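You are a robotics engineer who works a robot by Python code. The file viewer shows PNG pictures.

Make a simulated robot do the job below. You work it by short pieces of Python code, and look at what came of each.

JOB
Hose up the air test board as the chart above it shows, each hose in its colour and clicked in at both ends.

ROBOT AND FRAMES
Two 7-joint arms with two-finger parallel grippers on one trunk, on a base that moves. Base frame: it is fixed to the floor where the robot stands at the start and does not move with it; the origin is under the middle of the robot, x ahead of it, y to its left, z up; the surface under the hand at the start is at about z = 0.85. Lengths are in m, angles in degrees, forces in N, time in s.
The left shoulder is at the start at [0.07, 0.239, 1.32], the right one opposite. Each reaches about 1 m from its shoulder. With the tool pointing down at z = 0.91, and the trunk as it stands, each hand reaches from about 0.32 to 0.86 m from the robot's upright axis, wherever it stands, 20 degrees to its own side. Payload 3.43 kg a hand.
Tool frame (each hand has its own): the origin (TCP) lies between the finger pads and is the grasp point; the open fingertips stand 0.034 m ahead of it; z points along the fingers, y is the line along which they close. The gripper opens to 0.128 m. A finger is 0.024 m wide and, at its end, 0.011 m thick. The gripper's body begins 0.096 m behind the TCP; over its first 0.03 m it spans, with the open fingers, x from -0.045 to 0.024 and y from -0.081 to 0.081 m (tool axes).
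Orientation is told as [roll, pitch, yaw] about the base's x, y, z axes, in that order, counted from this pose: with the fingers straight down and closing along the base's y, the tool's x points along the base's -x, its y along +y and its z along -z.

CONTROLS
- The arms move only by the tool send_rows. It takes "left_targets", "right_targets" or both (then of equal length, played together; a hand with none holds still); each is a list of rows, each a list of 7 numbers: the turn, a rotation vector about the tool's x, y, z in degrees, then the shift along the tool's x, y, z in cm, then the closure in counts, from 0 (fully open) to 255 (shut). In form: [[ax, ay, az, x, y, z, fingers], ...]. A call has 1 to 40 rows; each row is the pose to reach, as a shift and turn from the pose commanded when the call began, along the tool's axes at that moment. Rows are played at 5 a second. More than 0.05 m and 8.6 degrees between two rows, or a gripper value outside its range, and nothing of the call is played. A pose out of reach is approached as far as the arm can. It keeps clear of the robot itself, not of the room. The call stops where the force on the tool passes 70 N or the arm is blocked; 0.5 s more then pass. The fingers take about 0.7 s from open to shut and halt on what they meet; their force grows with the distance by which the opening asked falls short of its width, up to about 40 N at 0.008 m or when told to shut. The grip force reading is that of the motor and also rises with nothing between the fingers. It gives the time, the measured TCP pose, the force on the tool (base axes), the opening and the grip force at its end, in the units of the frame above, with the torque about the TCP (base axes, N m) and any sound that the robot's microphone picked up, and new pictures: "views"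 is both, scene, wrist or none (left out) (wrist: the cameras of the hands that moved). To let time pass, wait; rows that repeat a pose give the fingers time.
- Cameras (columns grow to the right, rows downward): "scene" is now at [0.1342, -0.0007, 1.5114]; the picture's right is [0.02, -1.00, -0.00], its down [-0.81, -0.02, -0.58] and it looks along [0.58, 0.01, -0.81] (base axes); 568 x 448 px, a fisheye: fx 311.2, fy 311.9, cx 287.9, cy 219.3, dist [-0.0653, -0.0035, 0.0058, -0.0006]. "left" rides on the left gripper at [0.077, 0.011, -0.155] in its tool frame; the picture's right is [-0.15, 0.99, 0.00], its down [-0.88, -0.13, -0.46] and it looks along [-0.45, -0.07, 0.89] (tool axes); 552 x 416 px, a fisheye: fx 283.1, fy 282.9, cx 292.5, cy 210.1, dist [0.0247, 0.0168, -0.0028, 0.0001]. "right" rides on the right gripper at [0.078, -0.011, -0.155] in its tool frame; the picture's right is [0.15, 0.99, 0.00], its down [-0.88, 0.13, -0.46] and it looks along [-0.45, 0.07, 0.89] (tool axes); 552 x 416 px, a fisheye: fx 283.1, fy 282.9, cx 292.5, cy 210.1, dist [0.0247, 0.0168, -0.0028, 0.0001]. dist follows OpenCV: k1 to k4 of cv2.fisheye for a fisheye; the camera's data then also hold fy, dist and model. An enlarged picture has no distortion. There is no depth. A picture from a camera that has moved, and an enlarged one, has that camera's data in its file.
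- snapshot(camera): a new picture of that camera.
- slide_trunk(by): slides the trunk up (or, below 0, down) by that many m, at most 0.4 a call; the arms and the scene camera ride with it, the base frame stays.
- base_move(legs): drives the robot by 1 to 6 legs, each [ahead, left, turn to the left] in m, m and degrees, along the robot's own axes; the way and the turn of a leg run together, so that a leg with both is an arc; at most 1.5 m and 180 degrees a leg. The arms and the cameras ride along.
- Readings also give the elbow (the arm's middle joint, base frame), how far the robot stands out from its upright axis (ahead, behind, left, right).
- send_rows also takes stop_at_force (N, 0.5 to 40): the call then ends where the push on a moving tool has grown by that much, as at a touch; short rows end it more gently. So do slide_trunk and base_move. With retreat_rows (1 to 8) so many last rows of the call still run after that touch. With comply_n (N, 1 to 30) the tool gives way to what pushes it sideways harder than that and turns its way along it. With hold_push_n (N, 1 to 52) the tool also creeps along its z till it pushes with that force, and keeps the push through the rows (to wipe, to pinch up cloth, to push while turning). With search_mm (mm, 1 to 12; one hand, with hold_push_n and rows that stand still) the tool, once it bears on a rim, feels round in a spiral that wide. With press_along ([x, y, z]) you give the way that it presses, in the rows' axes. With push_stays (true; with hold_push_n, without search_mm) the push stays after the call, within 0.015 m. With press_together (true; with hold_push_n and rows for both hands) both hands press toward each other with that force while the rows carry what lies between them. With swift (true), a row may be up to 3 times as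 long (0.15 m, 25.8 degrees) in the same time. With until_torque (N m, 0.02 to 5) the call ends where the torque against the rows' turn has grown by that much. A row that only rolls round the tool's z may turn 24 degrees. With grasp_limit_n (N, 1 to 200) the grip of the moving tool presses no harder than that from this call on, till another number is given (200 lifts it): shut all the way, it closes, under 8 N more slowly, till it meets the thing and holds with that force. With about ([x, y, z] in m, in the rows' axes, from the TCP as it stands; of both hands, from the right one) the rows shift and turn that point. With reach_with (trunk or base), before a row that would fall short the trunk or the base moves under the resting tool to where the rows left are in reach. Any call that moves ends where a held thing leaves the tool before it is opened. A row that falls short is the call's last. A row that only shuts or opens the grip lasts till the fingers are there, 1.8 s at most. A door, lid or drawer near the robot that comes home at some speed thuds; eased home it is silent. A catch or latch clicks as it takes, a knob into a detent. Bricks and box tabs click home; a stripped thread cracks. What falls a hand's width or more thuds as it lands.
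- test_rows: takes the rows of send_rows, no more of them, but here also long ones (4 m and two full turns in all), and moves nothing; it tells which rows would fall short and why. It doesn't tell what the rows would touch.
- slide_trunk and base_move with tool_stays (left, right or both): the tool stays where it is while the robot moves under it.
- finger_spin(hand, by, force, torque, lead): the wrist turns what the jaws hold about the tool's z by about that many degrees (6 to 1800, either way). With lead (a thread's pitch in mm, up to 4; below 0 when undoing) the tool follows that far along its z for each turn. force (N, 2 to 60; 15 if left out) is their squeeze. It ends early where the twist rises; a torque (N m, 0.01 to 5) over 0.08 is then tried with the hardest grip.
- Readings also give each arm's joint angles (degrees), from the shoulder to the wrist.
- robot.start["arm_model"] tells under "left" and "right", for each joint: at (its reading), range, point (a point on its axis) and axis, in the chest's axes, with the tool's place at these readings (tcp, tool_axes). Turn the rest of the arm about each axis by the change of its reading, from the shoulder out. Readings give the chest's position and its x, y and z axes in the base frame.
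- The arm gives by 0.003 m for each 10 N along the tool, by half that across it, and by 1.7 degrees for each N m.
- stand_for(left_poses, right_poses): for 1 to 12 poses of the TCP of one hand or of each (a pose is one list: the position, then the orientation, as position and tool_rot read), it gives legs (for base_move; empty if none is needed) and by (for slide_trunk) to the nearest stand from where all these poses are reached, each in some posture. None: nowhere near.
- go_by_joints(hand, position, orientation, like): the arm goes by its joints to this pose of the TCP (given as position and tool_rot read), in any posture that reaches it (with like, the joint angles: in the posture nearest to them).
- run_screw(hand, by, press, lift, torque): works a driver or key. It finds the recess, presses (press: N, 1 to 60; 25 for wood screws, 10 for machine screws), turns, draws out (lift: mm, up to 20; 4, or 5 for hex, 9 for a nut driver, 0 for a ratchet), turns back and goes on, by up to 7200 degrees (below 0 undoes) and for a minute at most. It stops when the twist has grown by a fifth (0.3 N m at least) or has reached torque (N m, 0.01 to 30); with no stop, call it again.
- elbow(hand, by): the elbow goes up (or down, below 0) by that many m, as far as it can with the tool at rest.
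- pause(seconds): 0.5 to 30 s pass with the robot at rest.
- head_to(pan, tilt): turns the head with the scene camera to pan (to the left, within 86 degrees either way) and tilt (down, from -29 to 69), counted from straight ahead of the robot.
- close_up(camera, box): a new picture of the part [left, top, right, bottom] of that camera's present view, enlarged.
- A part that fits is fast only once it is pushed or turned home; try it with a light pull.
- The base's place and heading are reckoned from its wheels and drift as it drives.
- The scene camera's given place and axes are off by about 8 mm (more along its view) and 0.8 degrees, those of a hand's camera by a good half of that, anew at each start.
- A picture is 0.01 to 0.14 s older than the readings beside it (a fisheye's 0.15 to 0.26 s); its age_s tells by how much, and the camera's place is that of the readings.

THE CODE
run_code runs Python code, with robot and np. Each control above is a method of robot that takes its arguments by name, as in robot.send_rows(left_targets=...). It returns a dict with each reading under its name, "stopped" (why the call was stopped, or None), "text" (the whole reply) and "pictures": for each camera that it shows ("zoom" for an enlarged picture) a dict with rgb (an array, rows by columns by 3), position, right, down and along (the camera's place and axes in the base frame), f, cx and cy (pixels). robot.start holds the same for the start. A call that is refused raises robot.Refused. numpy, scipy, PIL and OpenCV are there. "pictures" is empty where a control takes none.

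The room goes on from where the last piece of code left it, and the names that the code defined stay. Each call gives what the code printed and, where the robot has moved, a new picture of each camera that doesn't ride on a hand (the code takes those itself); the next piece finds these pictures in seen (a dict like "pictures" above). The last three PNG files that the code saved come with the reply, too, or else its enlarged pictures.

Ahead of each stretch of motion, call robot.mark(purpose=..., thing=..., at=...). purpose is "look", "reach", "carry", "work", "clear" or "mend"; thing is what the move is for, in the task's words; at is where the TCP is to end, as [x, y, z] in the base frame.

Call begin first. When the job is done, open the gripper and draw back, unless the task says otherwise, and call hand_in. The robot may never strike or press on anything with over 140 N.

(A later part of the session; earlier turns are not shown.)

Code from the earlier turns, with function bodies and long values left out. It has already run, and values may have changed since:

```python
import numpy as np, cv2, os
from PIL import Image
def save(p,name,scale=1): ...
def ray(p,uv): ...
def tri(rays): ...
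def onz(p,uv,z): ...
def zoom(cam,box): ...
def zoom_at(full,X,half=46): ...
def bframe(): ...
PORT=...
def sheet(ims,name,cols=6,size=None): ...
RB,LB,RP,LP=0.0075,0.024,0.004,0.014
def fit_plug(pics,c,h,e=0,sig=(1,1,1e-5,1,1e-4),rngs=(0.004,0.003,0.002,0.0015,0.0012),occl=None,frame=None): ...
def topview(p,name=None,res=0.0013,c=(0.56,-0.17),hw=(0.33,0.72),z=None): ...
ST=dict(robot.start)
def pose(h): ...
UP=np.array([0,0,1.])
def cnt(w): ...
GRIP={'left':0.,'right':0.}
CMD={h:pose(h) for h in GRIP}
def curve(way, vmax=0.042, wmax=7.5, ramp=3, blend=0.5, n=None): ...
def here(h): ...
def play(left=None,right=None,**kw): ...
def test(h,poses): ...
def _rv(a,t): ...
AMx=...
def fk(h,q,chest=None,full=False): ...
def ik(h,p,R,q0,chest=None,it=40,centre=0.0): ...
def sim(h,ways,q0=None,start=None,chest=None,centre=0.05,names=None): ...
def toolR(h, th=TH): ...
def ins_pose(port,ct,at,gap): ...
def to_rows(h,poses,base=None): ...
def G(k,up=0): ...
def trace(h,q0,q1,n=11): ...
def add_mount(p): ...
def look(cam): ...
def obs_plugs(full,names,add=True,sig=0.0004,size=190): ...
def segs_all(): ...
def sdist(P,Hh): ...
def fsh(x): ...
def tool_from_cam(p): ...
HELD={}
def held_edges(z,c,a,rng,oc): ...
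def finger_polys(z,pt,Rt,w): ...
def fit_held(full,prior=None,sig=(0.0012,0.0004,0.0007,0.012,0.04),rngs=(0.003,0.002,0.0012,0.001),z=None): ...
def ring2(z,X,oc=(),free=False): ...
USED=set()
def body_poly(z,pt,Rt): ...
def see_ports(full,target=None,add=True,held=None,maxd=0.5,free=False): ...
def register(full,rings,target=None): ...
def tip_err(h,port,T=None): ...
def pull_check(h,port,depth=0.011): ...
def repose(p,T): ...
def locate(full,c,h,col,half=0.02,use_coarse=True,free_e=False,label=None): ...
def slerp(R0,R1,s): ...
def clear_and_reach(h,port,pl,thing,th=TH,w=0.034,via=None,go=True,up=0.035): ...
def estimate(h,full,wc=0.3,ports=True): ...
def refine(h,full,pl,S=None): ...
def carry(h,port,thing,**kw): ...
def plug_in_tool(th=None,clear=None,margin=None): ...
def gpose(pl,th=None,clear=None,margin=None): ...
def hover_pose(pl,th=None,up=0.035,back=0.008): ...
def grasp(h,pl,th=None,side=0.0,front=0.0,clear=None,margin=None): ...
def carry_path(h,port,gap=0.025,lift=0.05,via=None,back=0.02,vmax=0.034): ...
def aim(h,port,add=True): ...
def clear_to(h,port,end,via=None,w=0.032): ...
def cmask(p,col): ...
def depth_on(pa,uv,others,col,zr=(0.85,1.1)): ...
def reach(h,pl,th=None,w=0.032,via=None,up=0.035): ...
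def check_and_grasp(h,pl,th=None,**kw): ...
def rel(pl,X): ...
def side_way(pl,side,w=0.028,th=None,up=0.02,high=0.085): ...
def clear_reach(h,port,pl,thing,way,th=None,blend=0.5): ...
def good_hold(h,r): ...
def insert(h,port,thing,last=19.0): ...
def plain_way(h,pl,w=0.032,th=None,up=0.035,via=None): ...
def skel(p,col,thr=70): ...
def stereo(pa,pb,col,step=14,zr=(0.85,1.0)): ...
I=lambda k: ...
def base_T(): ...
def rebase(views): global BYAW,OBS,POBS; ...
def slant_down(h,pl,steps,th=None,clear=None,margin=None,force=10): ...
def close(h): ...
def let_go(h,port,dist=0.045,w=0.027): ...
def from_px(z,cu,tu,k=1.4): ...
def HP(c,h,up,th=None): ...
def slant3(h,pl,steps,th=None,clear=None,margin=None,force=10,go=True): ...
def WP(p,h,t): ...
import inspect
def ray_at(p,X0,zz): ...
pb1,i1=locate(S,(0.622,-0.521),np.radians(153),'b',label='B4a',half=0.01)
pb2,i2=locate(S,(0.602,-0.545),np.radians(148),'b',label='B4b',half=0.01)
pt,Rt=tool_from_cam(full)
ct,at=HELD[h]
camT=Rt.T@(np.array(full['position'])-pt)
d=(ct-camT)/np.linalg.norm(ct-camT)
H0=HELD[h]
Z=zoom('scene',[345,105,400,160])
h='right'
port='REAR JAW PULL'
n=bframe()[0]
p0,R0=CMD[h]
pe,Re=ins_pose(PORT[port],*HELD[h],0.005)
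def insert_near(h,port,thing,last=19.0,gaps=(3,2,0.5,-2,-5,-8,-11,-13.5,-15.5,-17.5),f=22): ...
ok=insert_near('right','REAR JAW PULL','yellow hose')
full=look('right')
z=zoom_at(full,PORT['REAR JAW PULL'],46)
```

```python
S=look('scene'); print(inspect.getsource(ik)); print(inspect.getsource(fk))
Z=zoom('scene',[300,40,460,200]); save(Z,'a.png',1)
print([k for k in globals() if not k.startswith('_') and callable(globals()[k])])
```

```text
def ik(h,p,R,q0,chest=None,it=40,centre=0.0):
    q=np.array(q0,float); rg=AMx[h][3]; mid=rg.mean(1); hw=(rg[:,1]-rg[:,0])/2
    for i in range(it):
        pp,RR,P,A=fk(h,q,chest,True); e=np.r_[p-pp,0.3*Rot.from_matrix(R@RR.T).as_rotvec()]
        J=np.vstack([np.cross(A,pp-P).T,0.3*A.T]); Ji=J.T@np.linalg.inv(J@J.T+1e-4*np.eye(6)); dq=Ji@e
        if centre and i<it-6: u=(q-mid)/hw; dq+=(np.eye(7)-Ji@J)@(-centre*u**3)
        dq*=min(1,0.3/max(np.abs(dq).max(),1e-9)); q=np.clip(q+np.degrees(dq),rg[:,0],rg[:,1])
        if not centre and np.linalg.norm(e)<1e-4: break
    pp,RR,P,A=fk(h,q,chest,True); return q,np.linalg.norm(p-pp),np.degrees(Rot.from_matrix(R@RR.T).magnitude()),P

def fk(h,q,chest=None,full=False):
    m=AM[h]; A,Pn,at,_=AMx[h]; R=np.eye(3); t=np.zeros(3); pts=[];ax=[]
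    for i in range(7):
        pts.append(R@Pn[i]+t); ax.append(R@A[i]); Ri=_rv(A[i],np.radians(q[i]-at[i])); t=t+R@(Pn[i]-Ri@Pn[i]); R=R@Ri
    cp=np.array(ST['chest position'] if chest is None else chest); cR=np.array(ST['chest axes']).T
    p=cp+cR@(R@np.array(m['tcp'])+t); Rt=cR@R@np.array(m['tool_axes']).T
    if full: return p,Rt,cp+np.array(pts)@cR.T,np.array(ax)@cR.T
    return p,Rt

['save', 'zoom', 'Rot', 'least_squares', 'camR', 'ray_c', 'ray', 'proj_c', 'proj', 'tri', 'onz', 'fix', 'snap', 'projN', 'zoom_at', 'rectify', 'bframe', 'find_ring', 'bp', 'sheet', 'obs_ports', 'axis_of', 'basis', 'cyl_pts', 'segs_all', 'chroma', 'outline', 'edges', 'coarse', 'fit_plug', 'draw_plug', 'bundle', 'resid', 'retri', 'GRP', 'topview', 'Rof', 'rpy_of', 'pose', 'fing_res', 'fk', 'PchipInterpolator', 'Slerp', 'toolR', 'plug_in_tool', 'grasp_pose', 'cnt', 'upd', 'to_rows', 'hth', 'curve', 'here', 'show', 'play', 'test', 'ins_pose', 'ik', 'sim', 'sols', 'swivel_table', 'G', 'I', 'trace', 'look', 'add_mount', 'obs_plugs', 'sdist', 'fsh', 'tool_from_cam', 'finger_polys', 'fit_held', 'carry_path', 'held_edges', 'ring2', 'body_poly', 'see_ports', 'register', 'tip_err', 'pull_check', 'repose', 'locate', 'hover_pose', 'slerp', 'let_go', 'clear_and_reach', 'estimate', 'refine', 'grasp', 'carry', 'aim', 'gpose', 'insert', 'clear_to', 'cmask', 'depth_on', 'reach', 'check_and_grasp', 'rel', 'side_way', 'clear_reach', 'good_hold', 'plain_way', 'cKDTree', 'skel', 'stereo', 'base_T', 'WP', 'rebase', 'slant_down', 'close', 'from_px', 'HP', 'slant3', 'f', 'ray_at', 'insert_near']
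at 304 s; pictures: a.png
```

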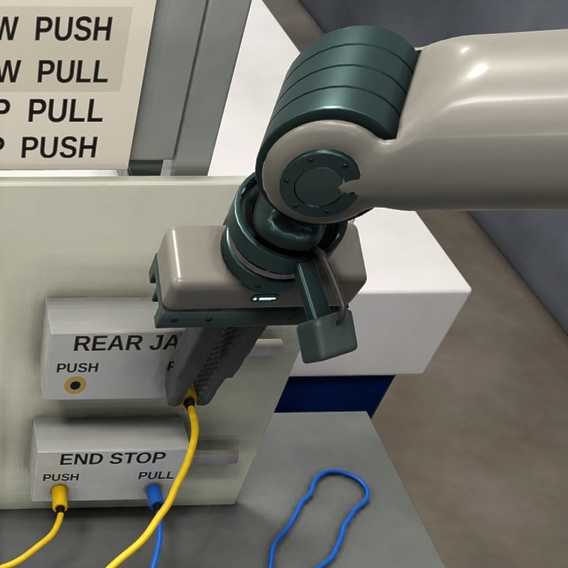

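```python
n,rr,dn=bframe(); P0=PORT['END STOP PULL']
def onplane(p,uv,dep):
    o,d=ray(p,uv); return o+d*(((P0+n*dep)-o)@n)/(d@n)
c=onz(Z,(237,503),0.8506); print('board corner',c,(c-P0)@n,(c-P0)@rr)
dep=(c-P0)@n
for nm,uv,dp in[('top',(100,178),dep),('edge',(300,350),dep),('rod low',(238,457),dep/2),('rod up',(282,346),dep/2),('box corner',(187,443),0),('box c2',(186,497),0),('rj top l',(45,335),0),('rj bot l',(41,398),0)]:
    X=onplane(Z,uv,dp); print(nm,np.round(X,3),np.round([(X-P0)@n,(X-P0)@rr],3))
for nm,pl_ in(('B4a',pb1),('B4b',pb2)):
    pl_['e']=0
    g=cnt(0.026); ph,Rh=hover_pose(pl_); 
    W=[(np.array([0.62,-0.50,1.10]),toolR(np.radians(50),20),g),(np.array([0.60,-0.54,1.02]),toolR(np.radians(115),20),g),(ph,Rh,g),(*gpose(pl_),g)]
    q=sim('right',W); pp,RR,P,A=fk('right',q,None,True); print(nm,'joints',np.round(P[3:],3)); print('cam',pp+RR@np.array([.078,-.011,-.155]))
    for a in(-.045,.024):
        for b in(-.081,.081): print(np.round(pp+RR@np.array([a,b,-.096]),3),np.round(pp+RR@np.array([a,b,-.15]),3))
```

```text
board corner [ 0.8115 -0.5514  0.8506] 0.05391561786865808 0.12391021383970956
top [ 0.795 -0.338  1.212] [ 0.054 -0.09 ]
edge [ 0.811 -0.55   1.056] [0.054 0.122]
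rod low [ 0.782 -0.519  0.948] [0.027 0.089]
rod up [ 0.782 -0.519  1.08 ] [0.027 0.089]
box corner [ 0.75  -0.452  0.993] [0.    0.019]
box c2 [ 0.751 -0.469  0.919] [-0.     0.037]
rj top l [ 0.738 -0.304  1.113] [-0.    -0.128]
rj bot l [ 0.738 -0.307  1.049] [-0.    -0.126]
0 [ 93.  58. -92. 117.  88. -70.  10.] err 0.000 0.0 elbow [ 0.37 -0.84  1.32]
1 [ 76.  56. -81. 101. 101. -82. -72.] err 0.000 0.0 elbow [ 0.37 -0.83  1.25]
2 [  70.   40.  -82.   75.   99.  -93. -119.] err 0.000 0.0 elbow [ 0.44 -0.74  1.2 ]
3 [  67.   39.  -82.   74.   97.  -91. -120.] err 0.000 0.0 elbow [ 0.44 -0.74  1.18]
B4a joints [[ 0.439 -0.736  1.178]
 [ 0.542 -0.702  1.147]
 [ 0.725 -0.573  1.101]
 [ 0.704 -0.563  1.051]]
cam [ 0.7625 -0.5799  0.9943]
[ 0.672 -0.456  0.993] [ 0.693 -0.466  1.042]
[ 0.599 -0.601  0.993] [ 0.62  -0.611  1.042]
[ 0.728 -0.484  0.964] [ 0.748 -0.494  1.013]
[ 0.655 -0.629  0.964] [ 0.676 -0.639  1.013]
0 [ 93.  58. -92. 117.  88. -70.  10.] err 0.000 0.0 elbow [ 0.37 -0.84  1.32]
1 [ 76.  56. -81. 101. 101. -82. -72.] err 0.000 0.0 elbow [ 0.37 -0.83  1.25]
2 [  69.   46.  -82.   80.  100.  -91. -115.] err 0.000 0.0 elbow [ 0.42 -0.77  1.2 ]
3 [  65.   45.  -82.   79.   98.  -88. -115.] err 0.000 0.0 elbow [ 0.41 -0.77  1.18]
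B4b joints [[ 0.413 -0.769  1.181]
 [ 0.515 -0.735  1.149]
 [ 0.699 -0.607  1.101]
 [ 0.679 -0.595  1.051]]
cam [ 0.7354 -0.6173  0.9943]
[ 0.658 -0.485  0.993] [ 0.677 -0.497  1.042]
[ 0.571 -0.622  0.993] [ 0.59  -0.634  1.042]
[ 0.711 -0.519  0.964] [ 0.73  -0.531  1.013]
[ 0.624 -0.655  0.964] [ 0.643 -0.668  1.013]
at 304 s; pictures: none, as the robot has not moved
```

```python
n,rr,dn=bframe(); P0=PORT['END STOP PULL'].copy(); P0[2]=0
def bcoord(X): X=np.atleast_2d(X)-P0; return np.stack([X@n,X@rr,X[:,2]],1)
print(bcoord(np.array([PORT[k] for k in('P','AIR','2A','REAR JAW PUSH','LIFT PUSH')])))
BOX={'board':((0.054,-0.80,0.85),(0.07,0.124,1.215)),'rearjaw':((0,-0.128,1.048),(0.054,0.035,1.115)),'endstop':((0,-0.128,0.918),(0.054,0.035,0.99)),
 'rodU':((0.02,0.03,1.072),(0.035,0.09,1.088)),'rodL':((0.02,0.03,0.94),(0.035,0.09,0.957)),'plugRJ':((-0.035,-0.008,1.055),(0,0.008,1.071)),'plugES':((-0.035,-0.008,0.925),(0,0.008,0.941))}
def clearance(h,path):
    q=np.array(ST[h+'_joint angles']); best={}
    body=np.array([[a,b,c] for a in(-.045,-.01,.026) for b in np.linspace(-.082,.082,7) for c in(-.096,-.125,-.15)])
    for i,(p,R,g) in enumerate(path):
        q,ep,er,P=ik(h,p,R,q,None,it=12,centre=0.05)
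        parts={'body':(p+body@R.T,0),'cam':((p+R@np.array([.088,-.011 if h=='right' else .011,-.163]))[None],0.03),'wrist':(P[5][None],0.062),'fore':(np.linspace(P[3],P[5],8),0.05),'tips':(p+np.array([[a,b,.034] for a in(-.012,.012) for b in(-.025,.025)])@R.T,0)}
        for k,(X,rad) in parts.items():
            B=bcoord(X)
            for nm,(lo,hi) in BOX.items():
                dd=np.linalg.norm(np.maximum(0,np.maximum(np.array(lo)-B,B-np.array(hi))),axis=1).min()-rad
                if dd<best.get(k,(9,))[0]: best[k]=(round(float(dd),3),nm,i)
    return best
pl=pb1; g=cnt(0.027); ph,Rh=hover_pose(pl)
way=[(np.array([0.635,-0.50,1.115]),toolR(np.radians(40),20),g),(np.array([0.60,-0.535,1.03]),toolR(np.radians(105),20),g),(ph+np.array([-0.008,-0.004,0.035]),toolR(np.radians(145),24),g),(ph,Rh,g)]
first,w1=let_go('right','REAR JAW PULL'); pth=curve([first[-1],w1]+way,vmax=0.038,wmax=7.5,ramp=2.5,blend=0.5)
print(w1[0],len(pth),clearance('right',pth[2:]+[(*gpose(pl),g)])); print(test('right',first+pth+[(*gpose(pl),g)]))
```

```text
[[ 0.005  -0.4183  0.9575]
 [ 0.0045 -0.3184  1.1061]
 [ 0.005  -0.3181  0.9845]
 [-0.     -0.096   1.0628]
 [ 0.     -0.5405  0.9325]]
[ 0.6969 -0.4364  1.1374] 24 {'body': (0.02, 'rodU', 19), 'cam': (0.019, 'board', 21), 'wrist': (0.012, 'rodU', 22), 'fore': (0.024, 'rodU', 22), 'tips': (0.036, 'plugRJ', 0)}
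every row is in reach
at 304 s; pictures: scene
```

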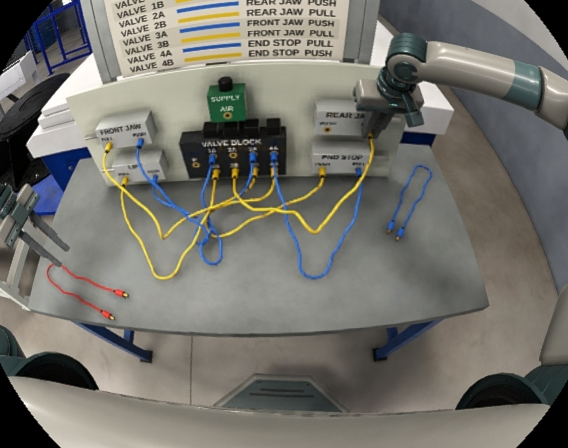

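```python
r=clear_reach('right','REAR JAW PULL',pl,'blue hose, first plug',way)
full=look('right'); estimate('right',full); p2,im=refine('right',full,pl)
o2,im2=locate(full,pb2['c'],pb2['h'],'b',use_coarse=False); print(rel(p2,o2['c']))
sheet([im,im2,full['rgb']],'a.png',3,size=(450,450))
```

```text
24 every row is in reach
right t 305.9 stop None p [ 0.7225 -0.4322  1.094 ] read-cmd [ 4.5  2.4 -1.4] [-0.35 -0.25  0.16] F [-0.5, -1.0, -1.1] w 0.0274 gf 0.1 q [103.9, 37.0, -109.2, 104.8, 77.8, -67.3, 66.3] elb [0.466, -0.7273, 1.3864]
   left_mean force : [0.4, -0.12, 0.03]
   right_mean force : [0.2, -0.02, -0.11]
   right joints allow a turn about the tool's z of : [110.0, -240.0]
right t 311.2 stop None p [ 0.644  -0.5307  0.9209] read-cmd [ 0.9  1.3 -0.9] [-0.13 -0.05 -0.  ] F [0.8, -0.8, 0.0] w 0.0274 gf 0.0 q [82.2, 39.5, -104.6, 75.6, 111.3, -81.7, -121.8] elb [0.4581, -0.7366, 1.2566]
   right joints allow a turn about the tool's z of : [310.0, -50.0]
  cam-cmd [1.2 0.9 0.5] read-cmd [ 0.9  1.3 -0.9]
right  [ 0.6236 -0.5214  0.8581] h 153.7 e -0.0 81 76
  hand vs scene: along -1.1 left -0.7 dh 0.4
right  [ 0.6031 -0.5455  0.8581] h 148.0 e 0.0 39 39
[ 7. 31.  0.]
at 311 s; pictures: scene, a.png
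```

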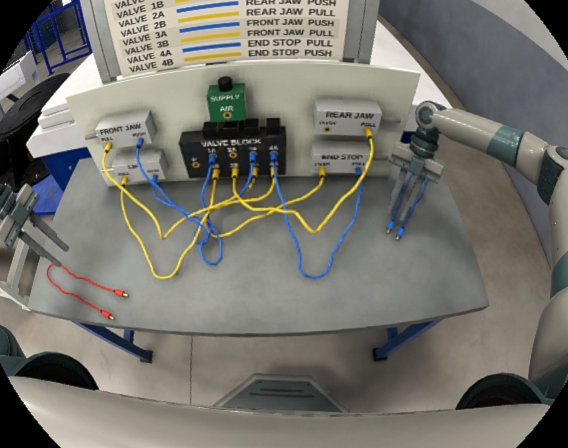

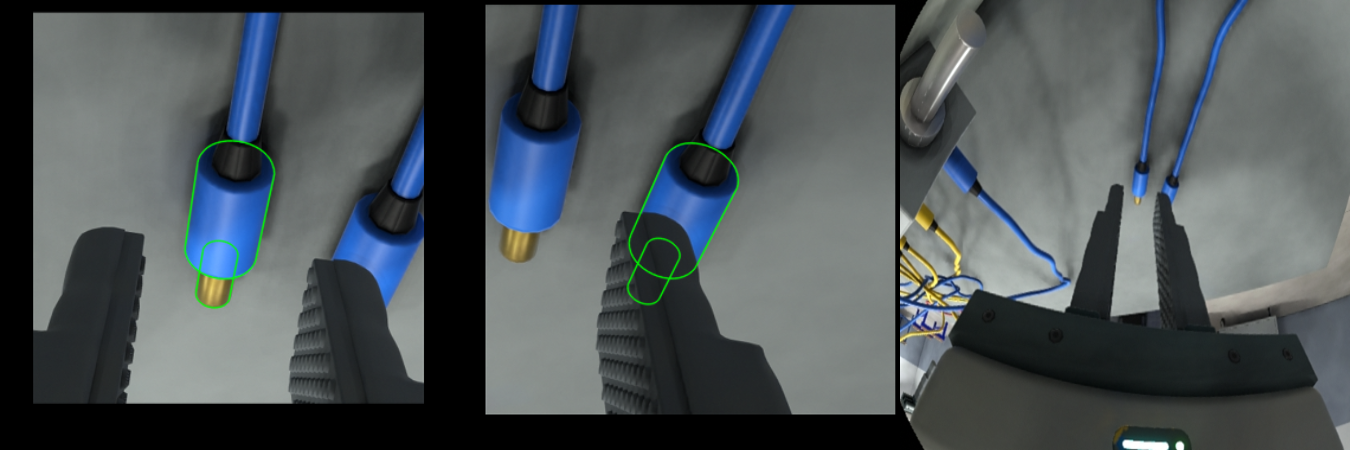

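```python
r,hf,im=grasp('right',p2,side=-0.003); HELD['right']=hf; print(good_hold('right',r),hf); Image.fromarray(im).save('a.png')
via=[(np.array([0.595,-0.535,1.06]),toolR(np.radians(128),22),255),(np.array([0.565,-0.49,1.19]),toolR(np.radians(75),20),255),(np.array([0.555,-0.36,1.20]),toolR(np.radians(25),22),255),(np.array([0.59,-0.20,1.13]),toolR(np.radians(5),25),255)]
pe,Re=ins_pose(PORT['2A'],*HELD['right'],0.025); p0,R0=CMD['right']
W=[here('right'),(p0+UP*0.04+np.array([-0.008,0,0]),R0,255)]+via+[(pe-n*0.018+UP*0.04,Re,255),(pe,Re,255)]
path=curve(W,vmax=0.036,wmax=7.2,ramp=3,blend=0.6); print(len(path),test('right',path),clearance('right',path))
```

```text
right t 312.8 stop None p [ 0.6403 -0.525   0.8853] read-cmd [ 2.1  0.4 -1.5] [-0.17 -0.14 -0.23] F [1.4, -0.7, 2.8] w 0.0136 gf 39.9 q [79.5, 38.2, -105.7, 74.2, 110.4, -78.5, -122.5] elb [0.4615, -0.7323, 1.2399]
   left_mean force : [-0.02, 0.02, 0.33]
   right_mean force : [0.8, -0.31, 1.93]
   right joints allow a turn about the tool's z of : [310.0, -50.0]
held: along/left/up [ 1.5 -0.2  0.7] tip [ 1.5 -0.3  2.2] dh -0.2 de 3.2 edges [(27, 27), (33, 33), (33, 29)]
True (array([-0.0034, -0.0002,  0.0324]), array([-0.9286, -0.0039,  0.3711]))
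32 every row is in reach {'body': (0.023, 'endstop', 0), 'cam': (0.018, 'board', 0), 'wrist': (0.011, 'rodU', 0), 'fore': (0.023, 'rodU', 0), 'tips': (0.091, 'board', 31)}
at 313 s; pictures: scene, a.png
```

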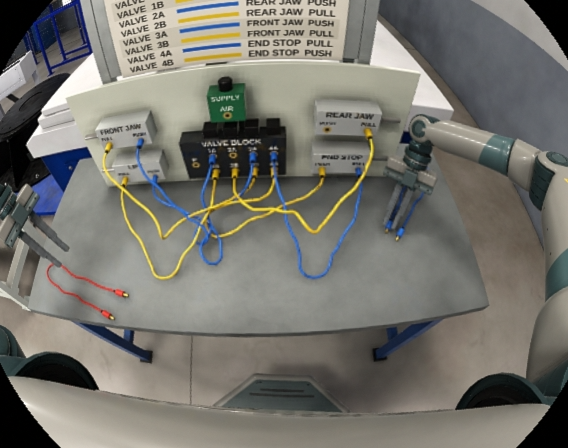

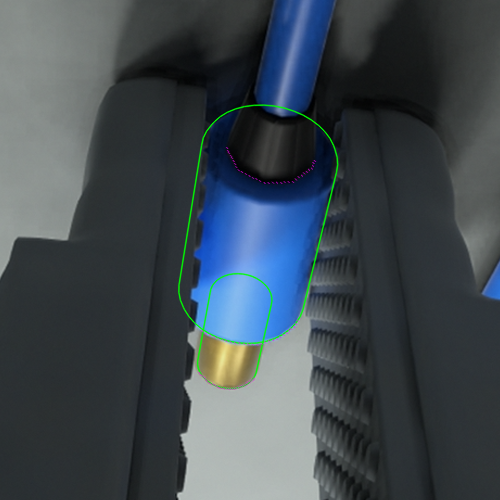

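```python
robot.mark(purpose='carry',thing='blue hose to 2A',at=ins_pose(PORT['2A'],*HELD['right'],-LP)[0].tolist())
r=play(right=path)
if not r['stopped']: full,o=aim('right','2A')
```

```text
right t 319.7 stop None p [ 0.6621 -0.1169  1.0107] read-cmd [ 0.2  2.9 -2.7] [ 0.11 -0.21 -0.02] F [-0.4, -0.6, 0.0] w 0.0136 gf 40.5 q [98.1, -2.9, -113.0, 90.1, 74.5, -66.4, 94.6] elb [0.534, -0.4392, 1.3581]
   right joints allow a turn about the tool's z of : [80.0, -260.0]
held: along/left/up [ 0.1 -0.2  0.1] tip [ 0.1 -0.1  0.1] dh 0.2 de 0.1 edges [(27, 27), (33, 33), (33, 29)]
   P right -0.6 up -1.0 n 143 
   2A right -0.2 up -0.9 n 74 
  view shift [-0.4  0.6  0.2] [-0.05 -0.05 -0.  ] res {'P': 0.02, '2A': 0.02}
  true-cmd [-0.3 -0.6 -0.9] [ 0.19 -0.27  0.01]
  tip in -25.1 right 0.6 up -0.5; axis right -0.2 up 0.4
at 321 s; pictures: scene, a.png
```

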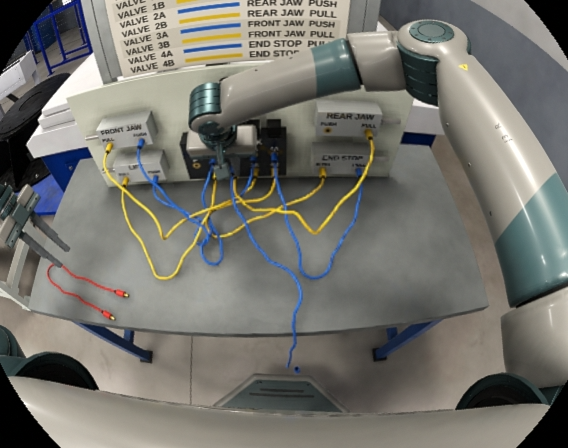

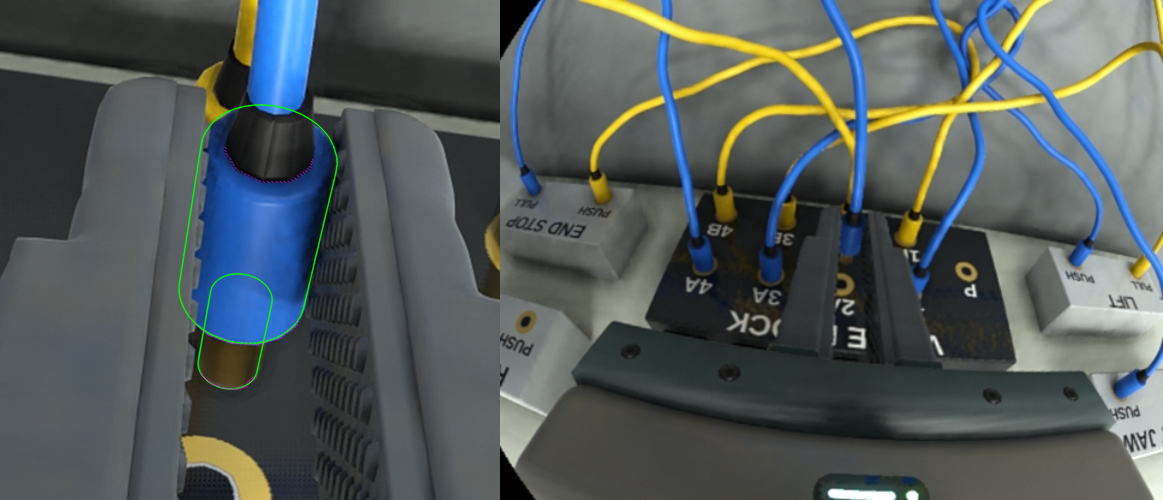

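```python
ok=insert('right','2A','blue hose'); print(ok)
S=look('scene'); topview(S,'a.png')
Z=zoom('scene',[220,250,370,400]); save(Z,'b.png',1)
```

```text
right t 323.9 stop None p [ 0.7007 -0.1166  1.0126] read-cmd [-5.  -0.5 -0.8] [-0.52  0.62  0.18] F [-10.3, -3.3, 2.8] w 0.0136 gf 39.9 q [97.1, -4.2, -112.4, 80.5, 78.8, -65.8, 85.3] elb [0.5336, -0.4313, 1.3513]
   right joints allow a turn about the tool's z of : [90.0, -250.0]
   heard : snap
  tip in 13.7 right 0.2 up -1.2; axis right -0.2 up -0.7
right t 324.9 stop None p [ 0.7002 -0.1167  1.0121] read-cmd [ 3.3  0.1 -1.3] [-0.36 -0.16  0.21] F [5.0, 0.8, 1.6] w 0.0136 gf 40.1 q [97.3, -3.9, -112.6, 82.1, 77.3, -65.7, 87.2] elb [0.5357, -0.4325, 1.3538]
   left_mean force : [0.18, 0.15, 0.05]
   right_mean force : [2.88, -0.82, 2.28]
   right joints allow a turn about the tool's z of : [90.0, -260.0]
pull 2.8 N, now 5.0; tip in 13.6 right 0.2 up -1.2; axis right -0.2 up 0.1
True
at 325 s; pictures: scene, a.png, b.png
```

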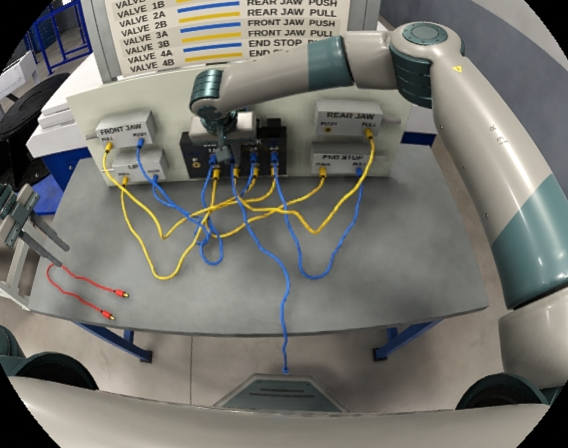

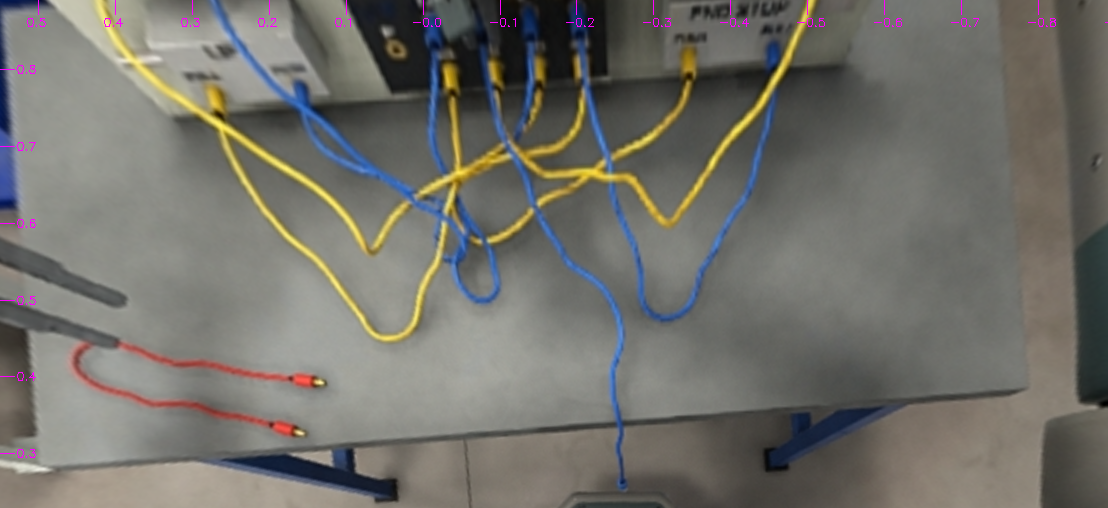

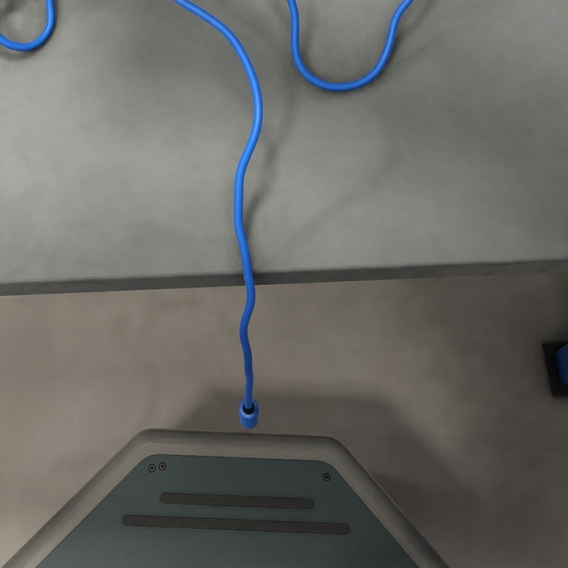

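```python
L=look('left'); save(L,'a.png',2)
zp=zoom('scene',[271,355,301,385]); save(zp,'b.png',1)
print(np.round(S['position'],3))
```

```text
[ 0.18  -0.256  1.498]
at 325 s; pictures: a.png, b.png
```

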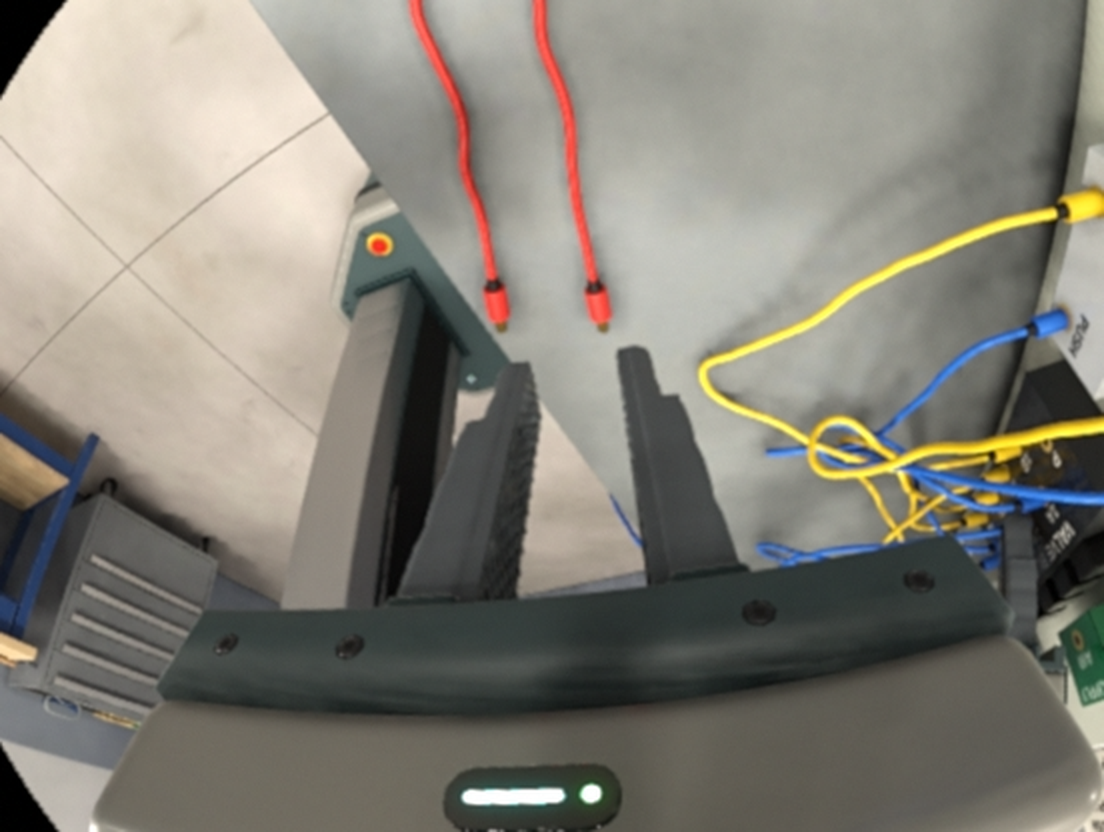

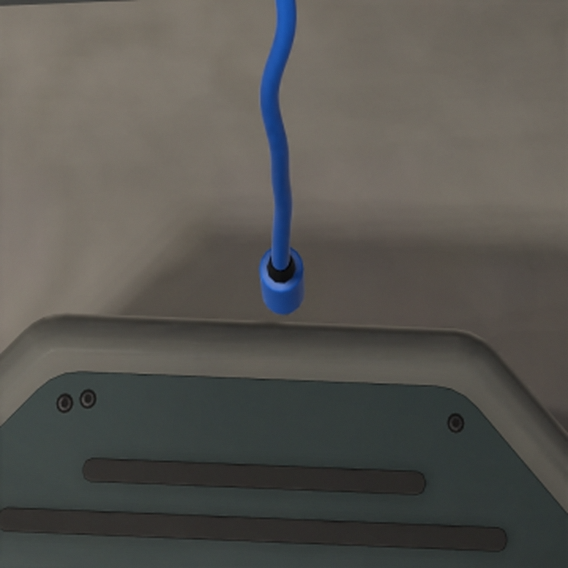

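```python
print(zp['f'],zp['rgb'].shape)
o,d=ray(zp,(282,282)); D=0.015*zp['f']/43.5; c=o+d/np.linalg.norm(d)*D; print(D,c)
r=fit_plug([zp],c,np.radians(180),np.radians(-75),sig=(1,1,1,1,1)); print(r)
zl=zoom('left',[285,220,420,300]); save(zl,'a.png',1)
# table's front edge
for uv in((0,284),(284,271),(568,260)): print('edge',np.round(onz(Z,uv,0.8506),3))
# hose centre line in Z
m=skel(Z,'b')
for v in range(0,400,20):
    u=np.argmax(m[v,170:280])+170; print(v,u,'halfwidth %.2f'%m[v,u],np.round(onz(Z,(u,v),0.854),3))
```

```text
2118.9 (568, 568, 3)
0.7306551724137931 [ 0.2698 -0.2602  0.7731]
{'c': array([ 0.2818, -0.2606,  0.6838]), 'h': np.float64(3.4036265600990903), 'e': np.float64(-1.3901561710653105), 'a': array([-0.1735, -0.0465, -0.9837]), 'n': 65, 'good': 65}
edge [ 0.329 -0.095  0.851]
edge [ 0.345 -0.28   0.851]
edge [ 0.359 -0.469  0.851]
0 182 halfwidth 4.94 [ 0.544 -0.197  0.854]
20 212 halfwidth 3.74 [ 0.527 -0.221  0.854]
40 233 halfwidth 3.76 [ 0.511 -0.238  0.854]
60 245 halfwidth 3.91 [ 0.495 -0.248  0.854]
80 253 halfwidth 3.96 [ 0.479 -0.254  0.854]
100 257 halfwidth 4.27 [ 0.463 -0.258  0.854]
120 257 halfwidth 4.27 [ 0.448 -0.258  0.854]
140 252 halfwidth 4.08 [ 0.432 -0.255  0.854]
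160 244 halfwidth 3.99 [ 0.418 -0.25   0.854]
180 239 halfwidth 3.78 [ 0.403 -0.247  0.854]
200 238 halfwidth 4.27 [ 0.389 -0.247  0.854]
220 238 halfwidth 3.75 [ 0.376 -0.248  0.854]
240 242 halfwidth 3.75 [ 0.363 -0.251  0.854]
260 245 halfwidth 3.59 [ 0.35  -0.254  0.854]
280 249 halfwidth 3.63 [ 0.337 -0.257  0.854]
300 250 halfwidth 3.28 [ 0.325 -0.258  0.854]
320 244 halfwidth 2.81 [ 0.313 -0.255  0.854]
340 244 halfwidth 2.48 [ 0.301 -0.255  0.854]
360 247 halfwidth 2.27 [ 0.289 -0.257  0.854]
380 248 halfwidth 1.58 [ 0.278 -0.258  0.854]
at 325 s; pictures: a.png
```

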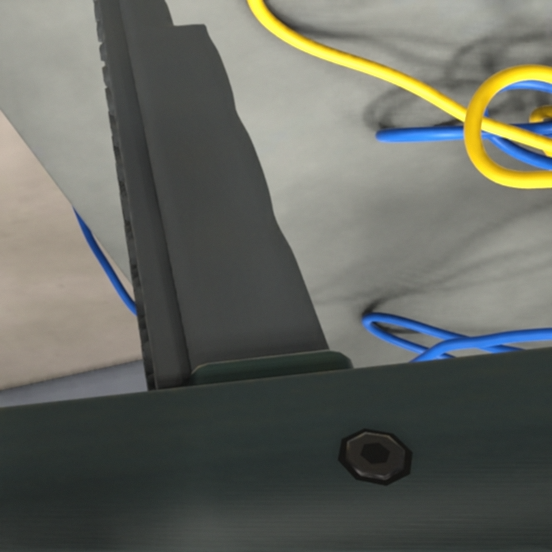

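```python
for uv in((78,214),(92,244),(106,270),(120,293),(133,309)):
    o,d=ray(zl,uv); X=o+d*(-0.253-o[1])/d[1]; print(uv,np.round(X,3))
print(ST['left_joint angles'],AMx['left'][3])
g=cnt(0.03)
W=[(np.array([0.42,0.0,1.03]),toolR(np.radians(-140),18),g),(np.array([0.385,-0.25,0.93]),toolR(np.radians(-175),12),g),(np.array([0.38,-0.25,0.887]),toolR(np.radians(-175),12),g),
   (np.array([0.39,-0.255,1.11]),toolR(np.radians(-165),15),g),(np.array([0.45,-0.38,1.11]),toolR(np.radians(-85),20),g),(np.array([0.42,-0.26,0.90]),toolR(np.radians(-70),15),g)]
sim('left',W)
print(test('left',W))
```

```text
(78, 214) [ 0.298 -0.253  0.763]
(92, 244) [ 0.305 -0.253  0.789]
(106, 270) [ 0.313 -0.253  0.811]
(120, 293) [ 0.321 -0.253  0.83 ]
(133, 309) [ 0.328 -0.253  0.843]
[55.6, 97.9, -68.8, 114.4, 114.2, -74.3, -89.2] [[ -66.  170.]
 [ -23.  147.]
 [-147.  147.]
 [   2.  144.]
 [-164.  164.]
 [-115.  115.]
 [-172.  172.]]
0 [ 63.  60. -67. 133.  97. -92. -69.] err 0.000 0.0 elbow [0.33 0.35 1.21]
1 [ 68.  17. -93. 124.  78. -89. -68.] err 0.000 0.0 elbow [0.5  0.09 1.15]
2 [ 66.  17. -98. 121.  74. -85. -70.] err 0.000 0.0 elbow [0.49 0.09 1.13]
3 [ 89.  17. -84. 127. 105. -86. -55.] err 0.000 0.0 elbow [0.53 0.09 1.31]
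4 [ 93.   9. -89. 121.  84. -72.  29.] err 0.000 0.0 elbow [0.54 0.02 1.33]
5 [  71.   22. -105.  130.   52.  -74.   44.] err 0.000 0.0 elbow [0.5  0.12 1.17]
every row is in reach
at 325 s; pictures: scene
```

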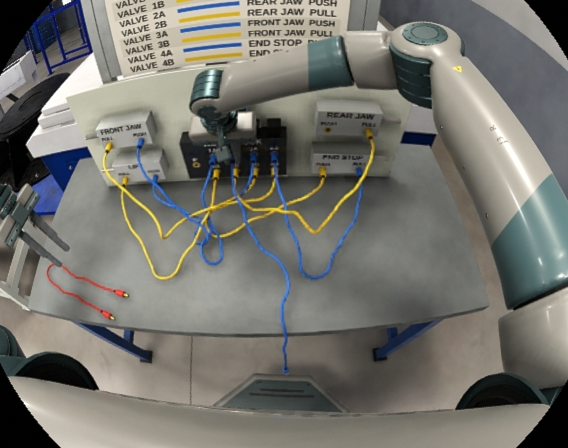

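```python
g=cnt(0.032); gl=cnt(0.028)
first,w1=let_go('right','2A')
wait=(np.array([0.54,-0.66,1.08]),toolR(np.radians(-58),24),g)
pr=curve([first[-1],w1,(np.array([0.615,-0.17,1.115]),toolR(np.radians(-3),22),g),(np.array([0.55,-0.45,1.14]),toolR(np.radians(-32),23),g),wait],vmax=0.04,wmax=7.5,ramp=2.5,blend=0.5)
Rh=toolR(np.radians(-170),4); hp=np.array([0.367,-0.250,0.945])
pl_=curve([here('left'),(np.array([0.39,0.0,1.03]),toolR(np.radians(-138),14),gl),(np.array([0.37,-0.215,0.99]),toolR(np.radians(-166),5),gl),(hp,Rh,gl)],vmax=0.036,wmax=7,ramp=3,blend=0.6,n=len(pr)+2)
print(len(pr),len(pl_),test('right',first+pr),test('left',pl_),clearance('right',pr[2:]))
robot.mark(purpose='clear',thing='plug in 2A',at=w1[0].tolist()); play(right=first[:1]); USED.add('2A')
robot.mark(purpose='mend',thing='blue hose, whose free end hangs over the table edge',at=[0.365,-0.25,0.888])
r=play(left=pl_,right=pr)
full=look('left'); estimate('left',full,ports=False); z=zoom_at(full,np.array([0.365,-0.25,0.866]),70)
sheet([z['rgb'],full['rgb']],'a.png',2,size=(600,500))
```

```text
19 21 every row is in reach every row is in reach {'body': (0.112, 'board', 0), 'cam': (0.234, 'board', 0), 'wrist': (0.16, 'board', 0), 'fore': (0.172, 'board', 0), 'tips': (0.096, 'board', 0)}
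right t 326.4 stop None p [ 0.6998 -0.1149  1.0128] read-cmd [ 2.9  1.9 -0.6] [-0.44 -0.27  0.28] F [0.5, -0.8, 0.3] w 0.0275 gf 0.0 q [97.3, -4.0, -112.6, 82.1, 77.2, -65.7, 87.2] elb [0.5367, -0.4329, 1.3535]
   left_mean force : [0.22, 0.12, -0.15]
   right_mean force : [0.77, 0.1, -0.05]
   right joints allow a turn about the tool's z of : [90.0, -260.0]
left t 332.0 stop None p [ 0.367  -0.2469  0.9424] read-cmd [ 0.   3.1 -2.6] [ 0.45 -0.22  0.27] F [-0.3, -0.5, -0.6] w 0.0283 gf 0.1 q [67.0, 15.6, -93.0, 132.6, 70.4, -96.3, -53.5] elb [0.4951, 0.0714, 1.1438]
right t 332.0 stop None p [ 0.5412 -0.6594  1.0807] read-cmd [1.2 0.6 0.7] [-0.13  0.02 -0.04] F [-0.5, -0.7, -0.6] w 0.0314 gf 0.2 q [114.4, 62.2, -122.8, 131.4, 71.3, -88.6, 126.9] elb [0.3238, -0.8575, 1.3869]
   left joints allow a turn about the tool's z of : [120.0, -230.0]
   right joints allow a turn about the tool's z of : [50.0, -300.0]
  cam-cmd [-0.4  0.6 -2.9] read-cmd [ 0.   3.1 -2.6]
at 332 s; pictures: scene, a.png
```

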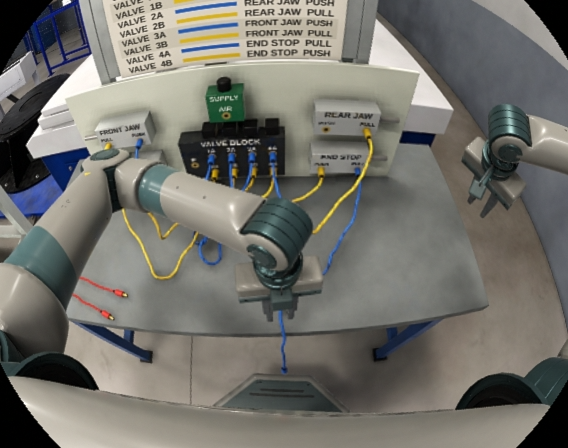

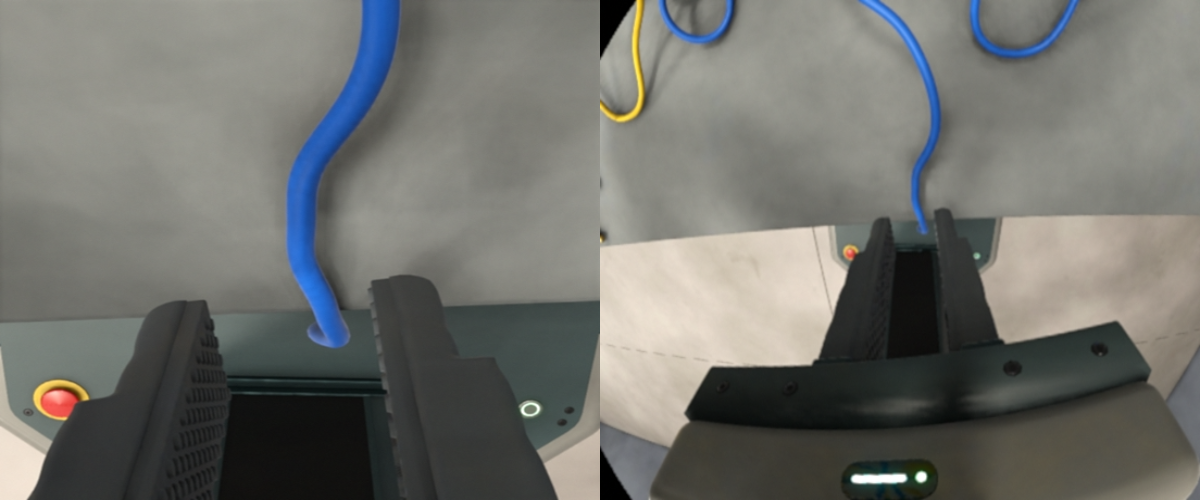

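```python
m=skel(z,'b')
H,Wd=m.shape
for v in range(20,380,25):
    u=np.argmax(m[v]); o,d=ray(z,(u,v)); print(v,u,'hw %.1f'%m[v,u],np.round(onz(z,(u,v),0.865),3), 'dist by width %.3f'%(0.003*z['f']/max(m[v,u],1e-3)), 'dist %.3f'%np.linalg.norm(onz(z,(u,v),0.865)-o))
print('edge',np.round(onz(z,(250*552/600,312*552/500),0.8506),3), z['rgb'].shape)
print('apex', np.round(tri([z,Z],[(300*552/600,205*552/500),(238,207)]),3) if True else '')
```

```text
20 349 hw 16.6 [ 0.424 -0.263  0.865] dist by width 0.189 dist 0.232
45 347 hw 15.8 [ 0.419 -0.263  0.865] dist by width 0.198 dist 0.233
70 342 hw 15.4 [ 0.414 -0.263  0.865] dist by width 0.203 dist 0.233
95 333 hw 14.6 [ 0.409 -0.261  0.865] dist by width 0.214 dist 0.234
120 321 hw 14.4 [ 0.404 -0.259  0.865] dist by width 0.218 dist 0.235
145 305 hw 13.7 [ 0.398 -0.256  0.865] dist by width 0.228 dist 0.237
170 290 hw 12.9 [ 0.393 -0.252  0.865] dist by width 0.242 dist 0.238
195 279 hw 12.9 [ 0.387 -0.25   0.865] dist by width 0.242 dist 0.240
220 276 hw 12.6 [ 0.381 -0.25   0.865] dist by width 0.249 dist 0.242
245 276 hw 12.3 [ 0.375 -0.25   0.865] dist by width 0.254 dist 0.244
270 275 hw 11.6 [ 0.369 -0.25   0.865] dist by width 0.270 dist 0.246
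295 280 hw 11.3 [ 0.363 -0.251  0.865] dist by width 0.278 dist 0.248
320 291 hw 10.7 [ 0.357 -0.254  0.865] dist by width 0.292 dist 0.251
345 299 hw 10.1 [ 0.35  -0.256  0.865] dist by width 0.311 dist 0.253
370 308 hw 9.7 [ 0.344 -0.259  0.865] dist by width 0.321 dist 0.256
edge [ 0.343 -0.239  0.851] (552, 552, 3)
Traceback (most recent call last):
  File "code119", line 6, in <module>
    print('apex', np.round(tri([z,Z],[(300*552/600,205*552/500),(238,207)]),3) if True else '')
                           ~~~^^^^^^^^^^^^^^^^^^^^^^^^^^^^^^^^^^^^^^^^^^^^^
TypeError: tri() takes 1 positional argument but 2 were given
at 332 s; pictures: none, as the robot has not moved
```

```python
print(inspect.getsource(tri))
print(tri([(z,(276,250)),(Z,(238,207))]))
mz=skel(full,'b'); 
for v in range(0,190,10):
    u=np.argmax(mz[v,225:300])+225; print(v,u,end='; ')
print()
print(tri([(full,(309,100)),(Z,(258,110))]))
```

```text
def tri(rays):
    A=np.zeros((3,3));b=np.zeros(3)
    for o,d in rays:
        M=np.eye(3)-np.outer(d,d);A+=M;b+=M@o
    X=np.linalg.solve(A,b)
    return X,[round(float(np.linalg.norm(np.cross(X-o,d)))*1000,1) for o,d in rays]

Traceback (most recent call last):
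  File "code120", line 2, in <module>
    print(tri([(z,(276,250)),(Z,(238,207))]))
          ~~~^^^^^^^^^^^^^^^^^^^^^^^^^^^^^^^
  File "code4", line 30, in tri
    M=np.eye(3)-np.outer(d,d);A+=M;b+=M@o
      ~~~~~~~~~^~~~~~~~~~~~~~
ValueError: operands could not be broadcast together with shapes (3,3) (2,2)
at 332 s; pictures: none, as the robot has not moved
```

```python
print(tri([ray(z,(276,250)),ray(Z,(238,207))]))
mz=skel(full,'b'); 
for v in range(0,190,10):
    u=np.argmax(mz[v,235:320])+235; print(v,u,end='; ')
print()
print(tri([ray(full,(309,98)),ray(Z,(258,110))]))
```

```text
(array([ 0.3779, -0.2488,  0.8749]), [1.0, 1.0])
0 251; 10 262; 20 274; 30 283; 40 289; 50 295; 60 299; 70 303; 80 306; 90 308; 100 308; 110 307; 120 304; 130 298; 140 292; 150 290; 160 289; 170 290; 180 294; 
(array([ 0.4328, -0.2593,  0.9066]), [0.8, 0.8])
at 332 s; pictures: none, as the robot has not moved
```

```python
Rg=toolR(np.radians(-170),-4); pg=np.array([0.364,-0.2508,0.890]); gl=GRIP['left']; gh=cnt(0.002)
pth=curve([here('left'),(pg,Rg,gl)],vmax=0.02,ramp=1.5)+[(pg,Rg,gh)]
r=play(left=pth)
if 0.003<r['left_width']<0.008:
    W=[(*CMD['left'],gh),(np.array([0.366,-0.252,0.98]),toolR(np.radians(-170),2),gh),(np.array([0.38,-0.265,1.105]),toolR(np.radians(-160),14),gh),(np.array([0.42,-0.32,1.125]),toolR(np.radians(-115),22),gh),(np.array([0.47,-0.36,1.115]),toolR(np.radians(-75),25),gh)]
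    pth=curve(W,vmax=0.028,wmax=6,ramp=3,blend=0.6); t=test('left',pth); print(len(pth),t)
    if 'every row' in t:
        robot.mark(purpose='mend',thing='blue hose, lifted so its plug comes back over the table',at=W[-1][0].tolist()); r=play(left=pth)
        L=look('left'); Rr=look('right'); sheet([L['rgb'],Rr['rgb']],'a.png',2,size=(663,500))
```

```text
left t 333.9 stop None p [ 0.3658 -0.2494  0.8901] read-cmd [1.8 1.4 0.1] [ 0.06  0.21 -0.19] F [0.0, -0.3, 0.3] w 0.0049 gf 40.3 q [63.2, 13.8, -101.1, 131.9, 56.0, -97.3, -51.3] elb [0.4864, 0.0574, 1.1149]
   left joints allow a turn about the tool's z of : [160.0, -230.0]
25 every row is in reach
left t 339.5 stop None p [ 0.4708 -0.359   1.1151] read-cmd [0.8 1.  0.1] [-0.17  0.24 -0.53] F [0.7, -0.3, 0.2] w 0.0049 gf 40.3 q [76.9, 12.7, -73.2, 126.3, 73.2, -87.7, 33.6] elb [0.526, 0.0512, 1.2236]
   left joints allow a turn about the tool's z of : [210.0, -150.0]
at 340 s; pictures: scene, a.png
```

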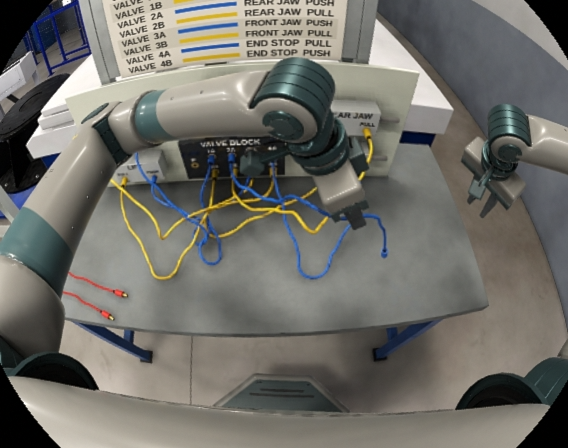

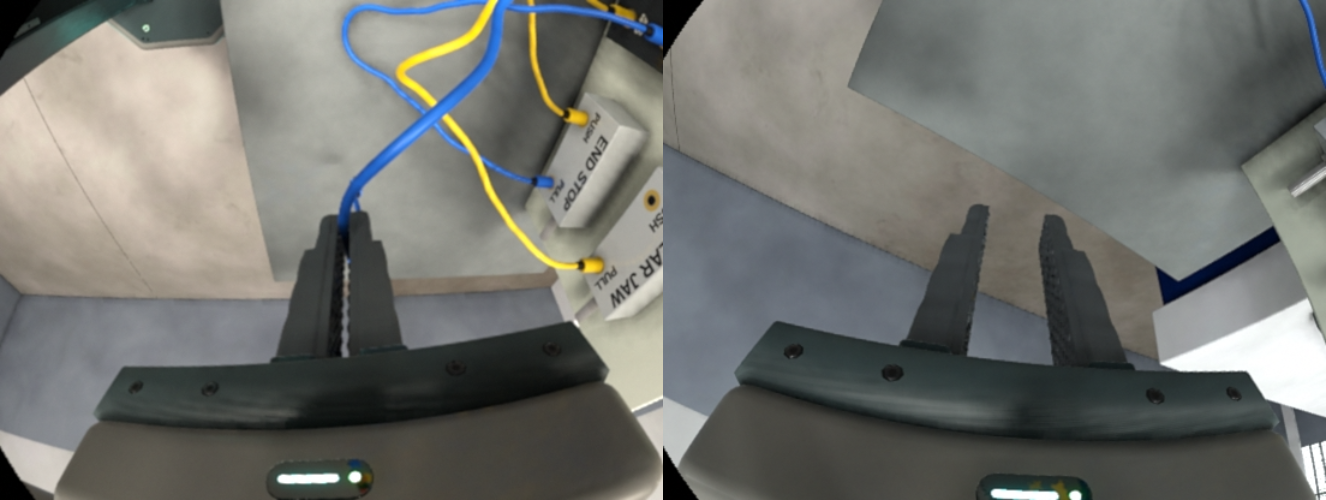

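```python
S=look('scene'); zs=zoom('scene',[345,190,425,270]); L=look('left'); zl=zoom('left',[255,130,335,210])
sheet([zs['rgb'],zl['rgb']],'a.png',2,size=(560,560))
```

```text
at 340 s; pictures: a.png
```

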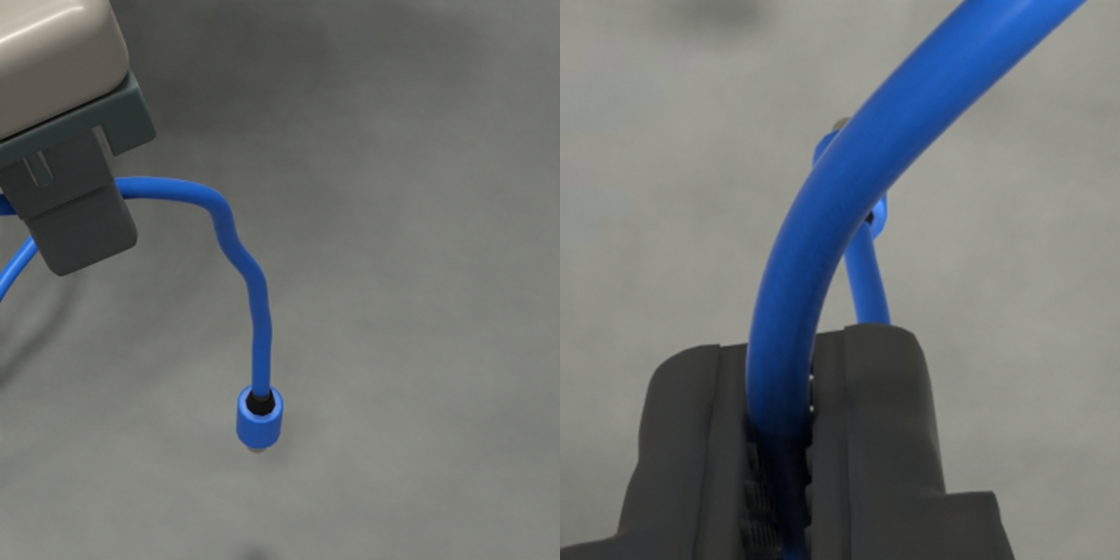

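```python
k1=568/560; k2=552/560
print('rear',tri([ray(zs,(260*k1,404*k1)),ray(zl,((866-560)*k2,212*k2))]))
print('tip',tri([ray(zs,(257*k1,443*k1)),ray(zl,((843-560)*k2,127*k2))]))
print(CMD['left'][0])
```

```text
rear (array([ 0.5051, -0.4681,  0.9378]), [1.9, 1.9])
tip (array([ 0.5047, -0.4743,  0.9073]), [0.2, 0.2])
[ 0.47  -0.36   1.115]
at 340 s; pictures: none, as the robot has not moved
```

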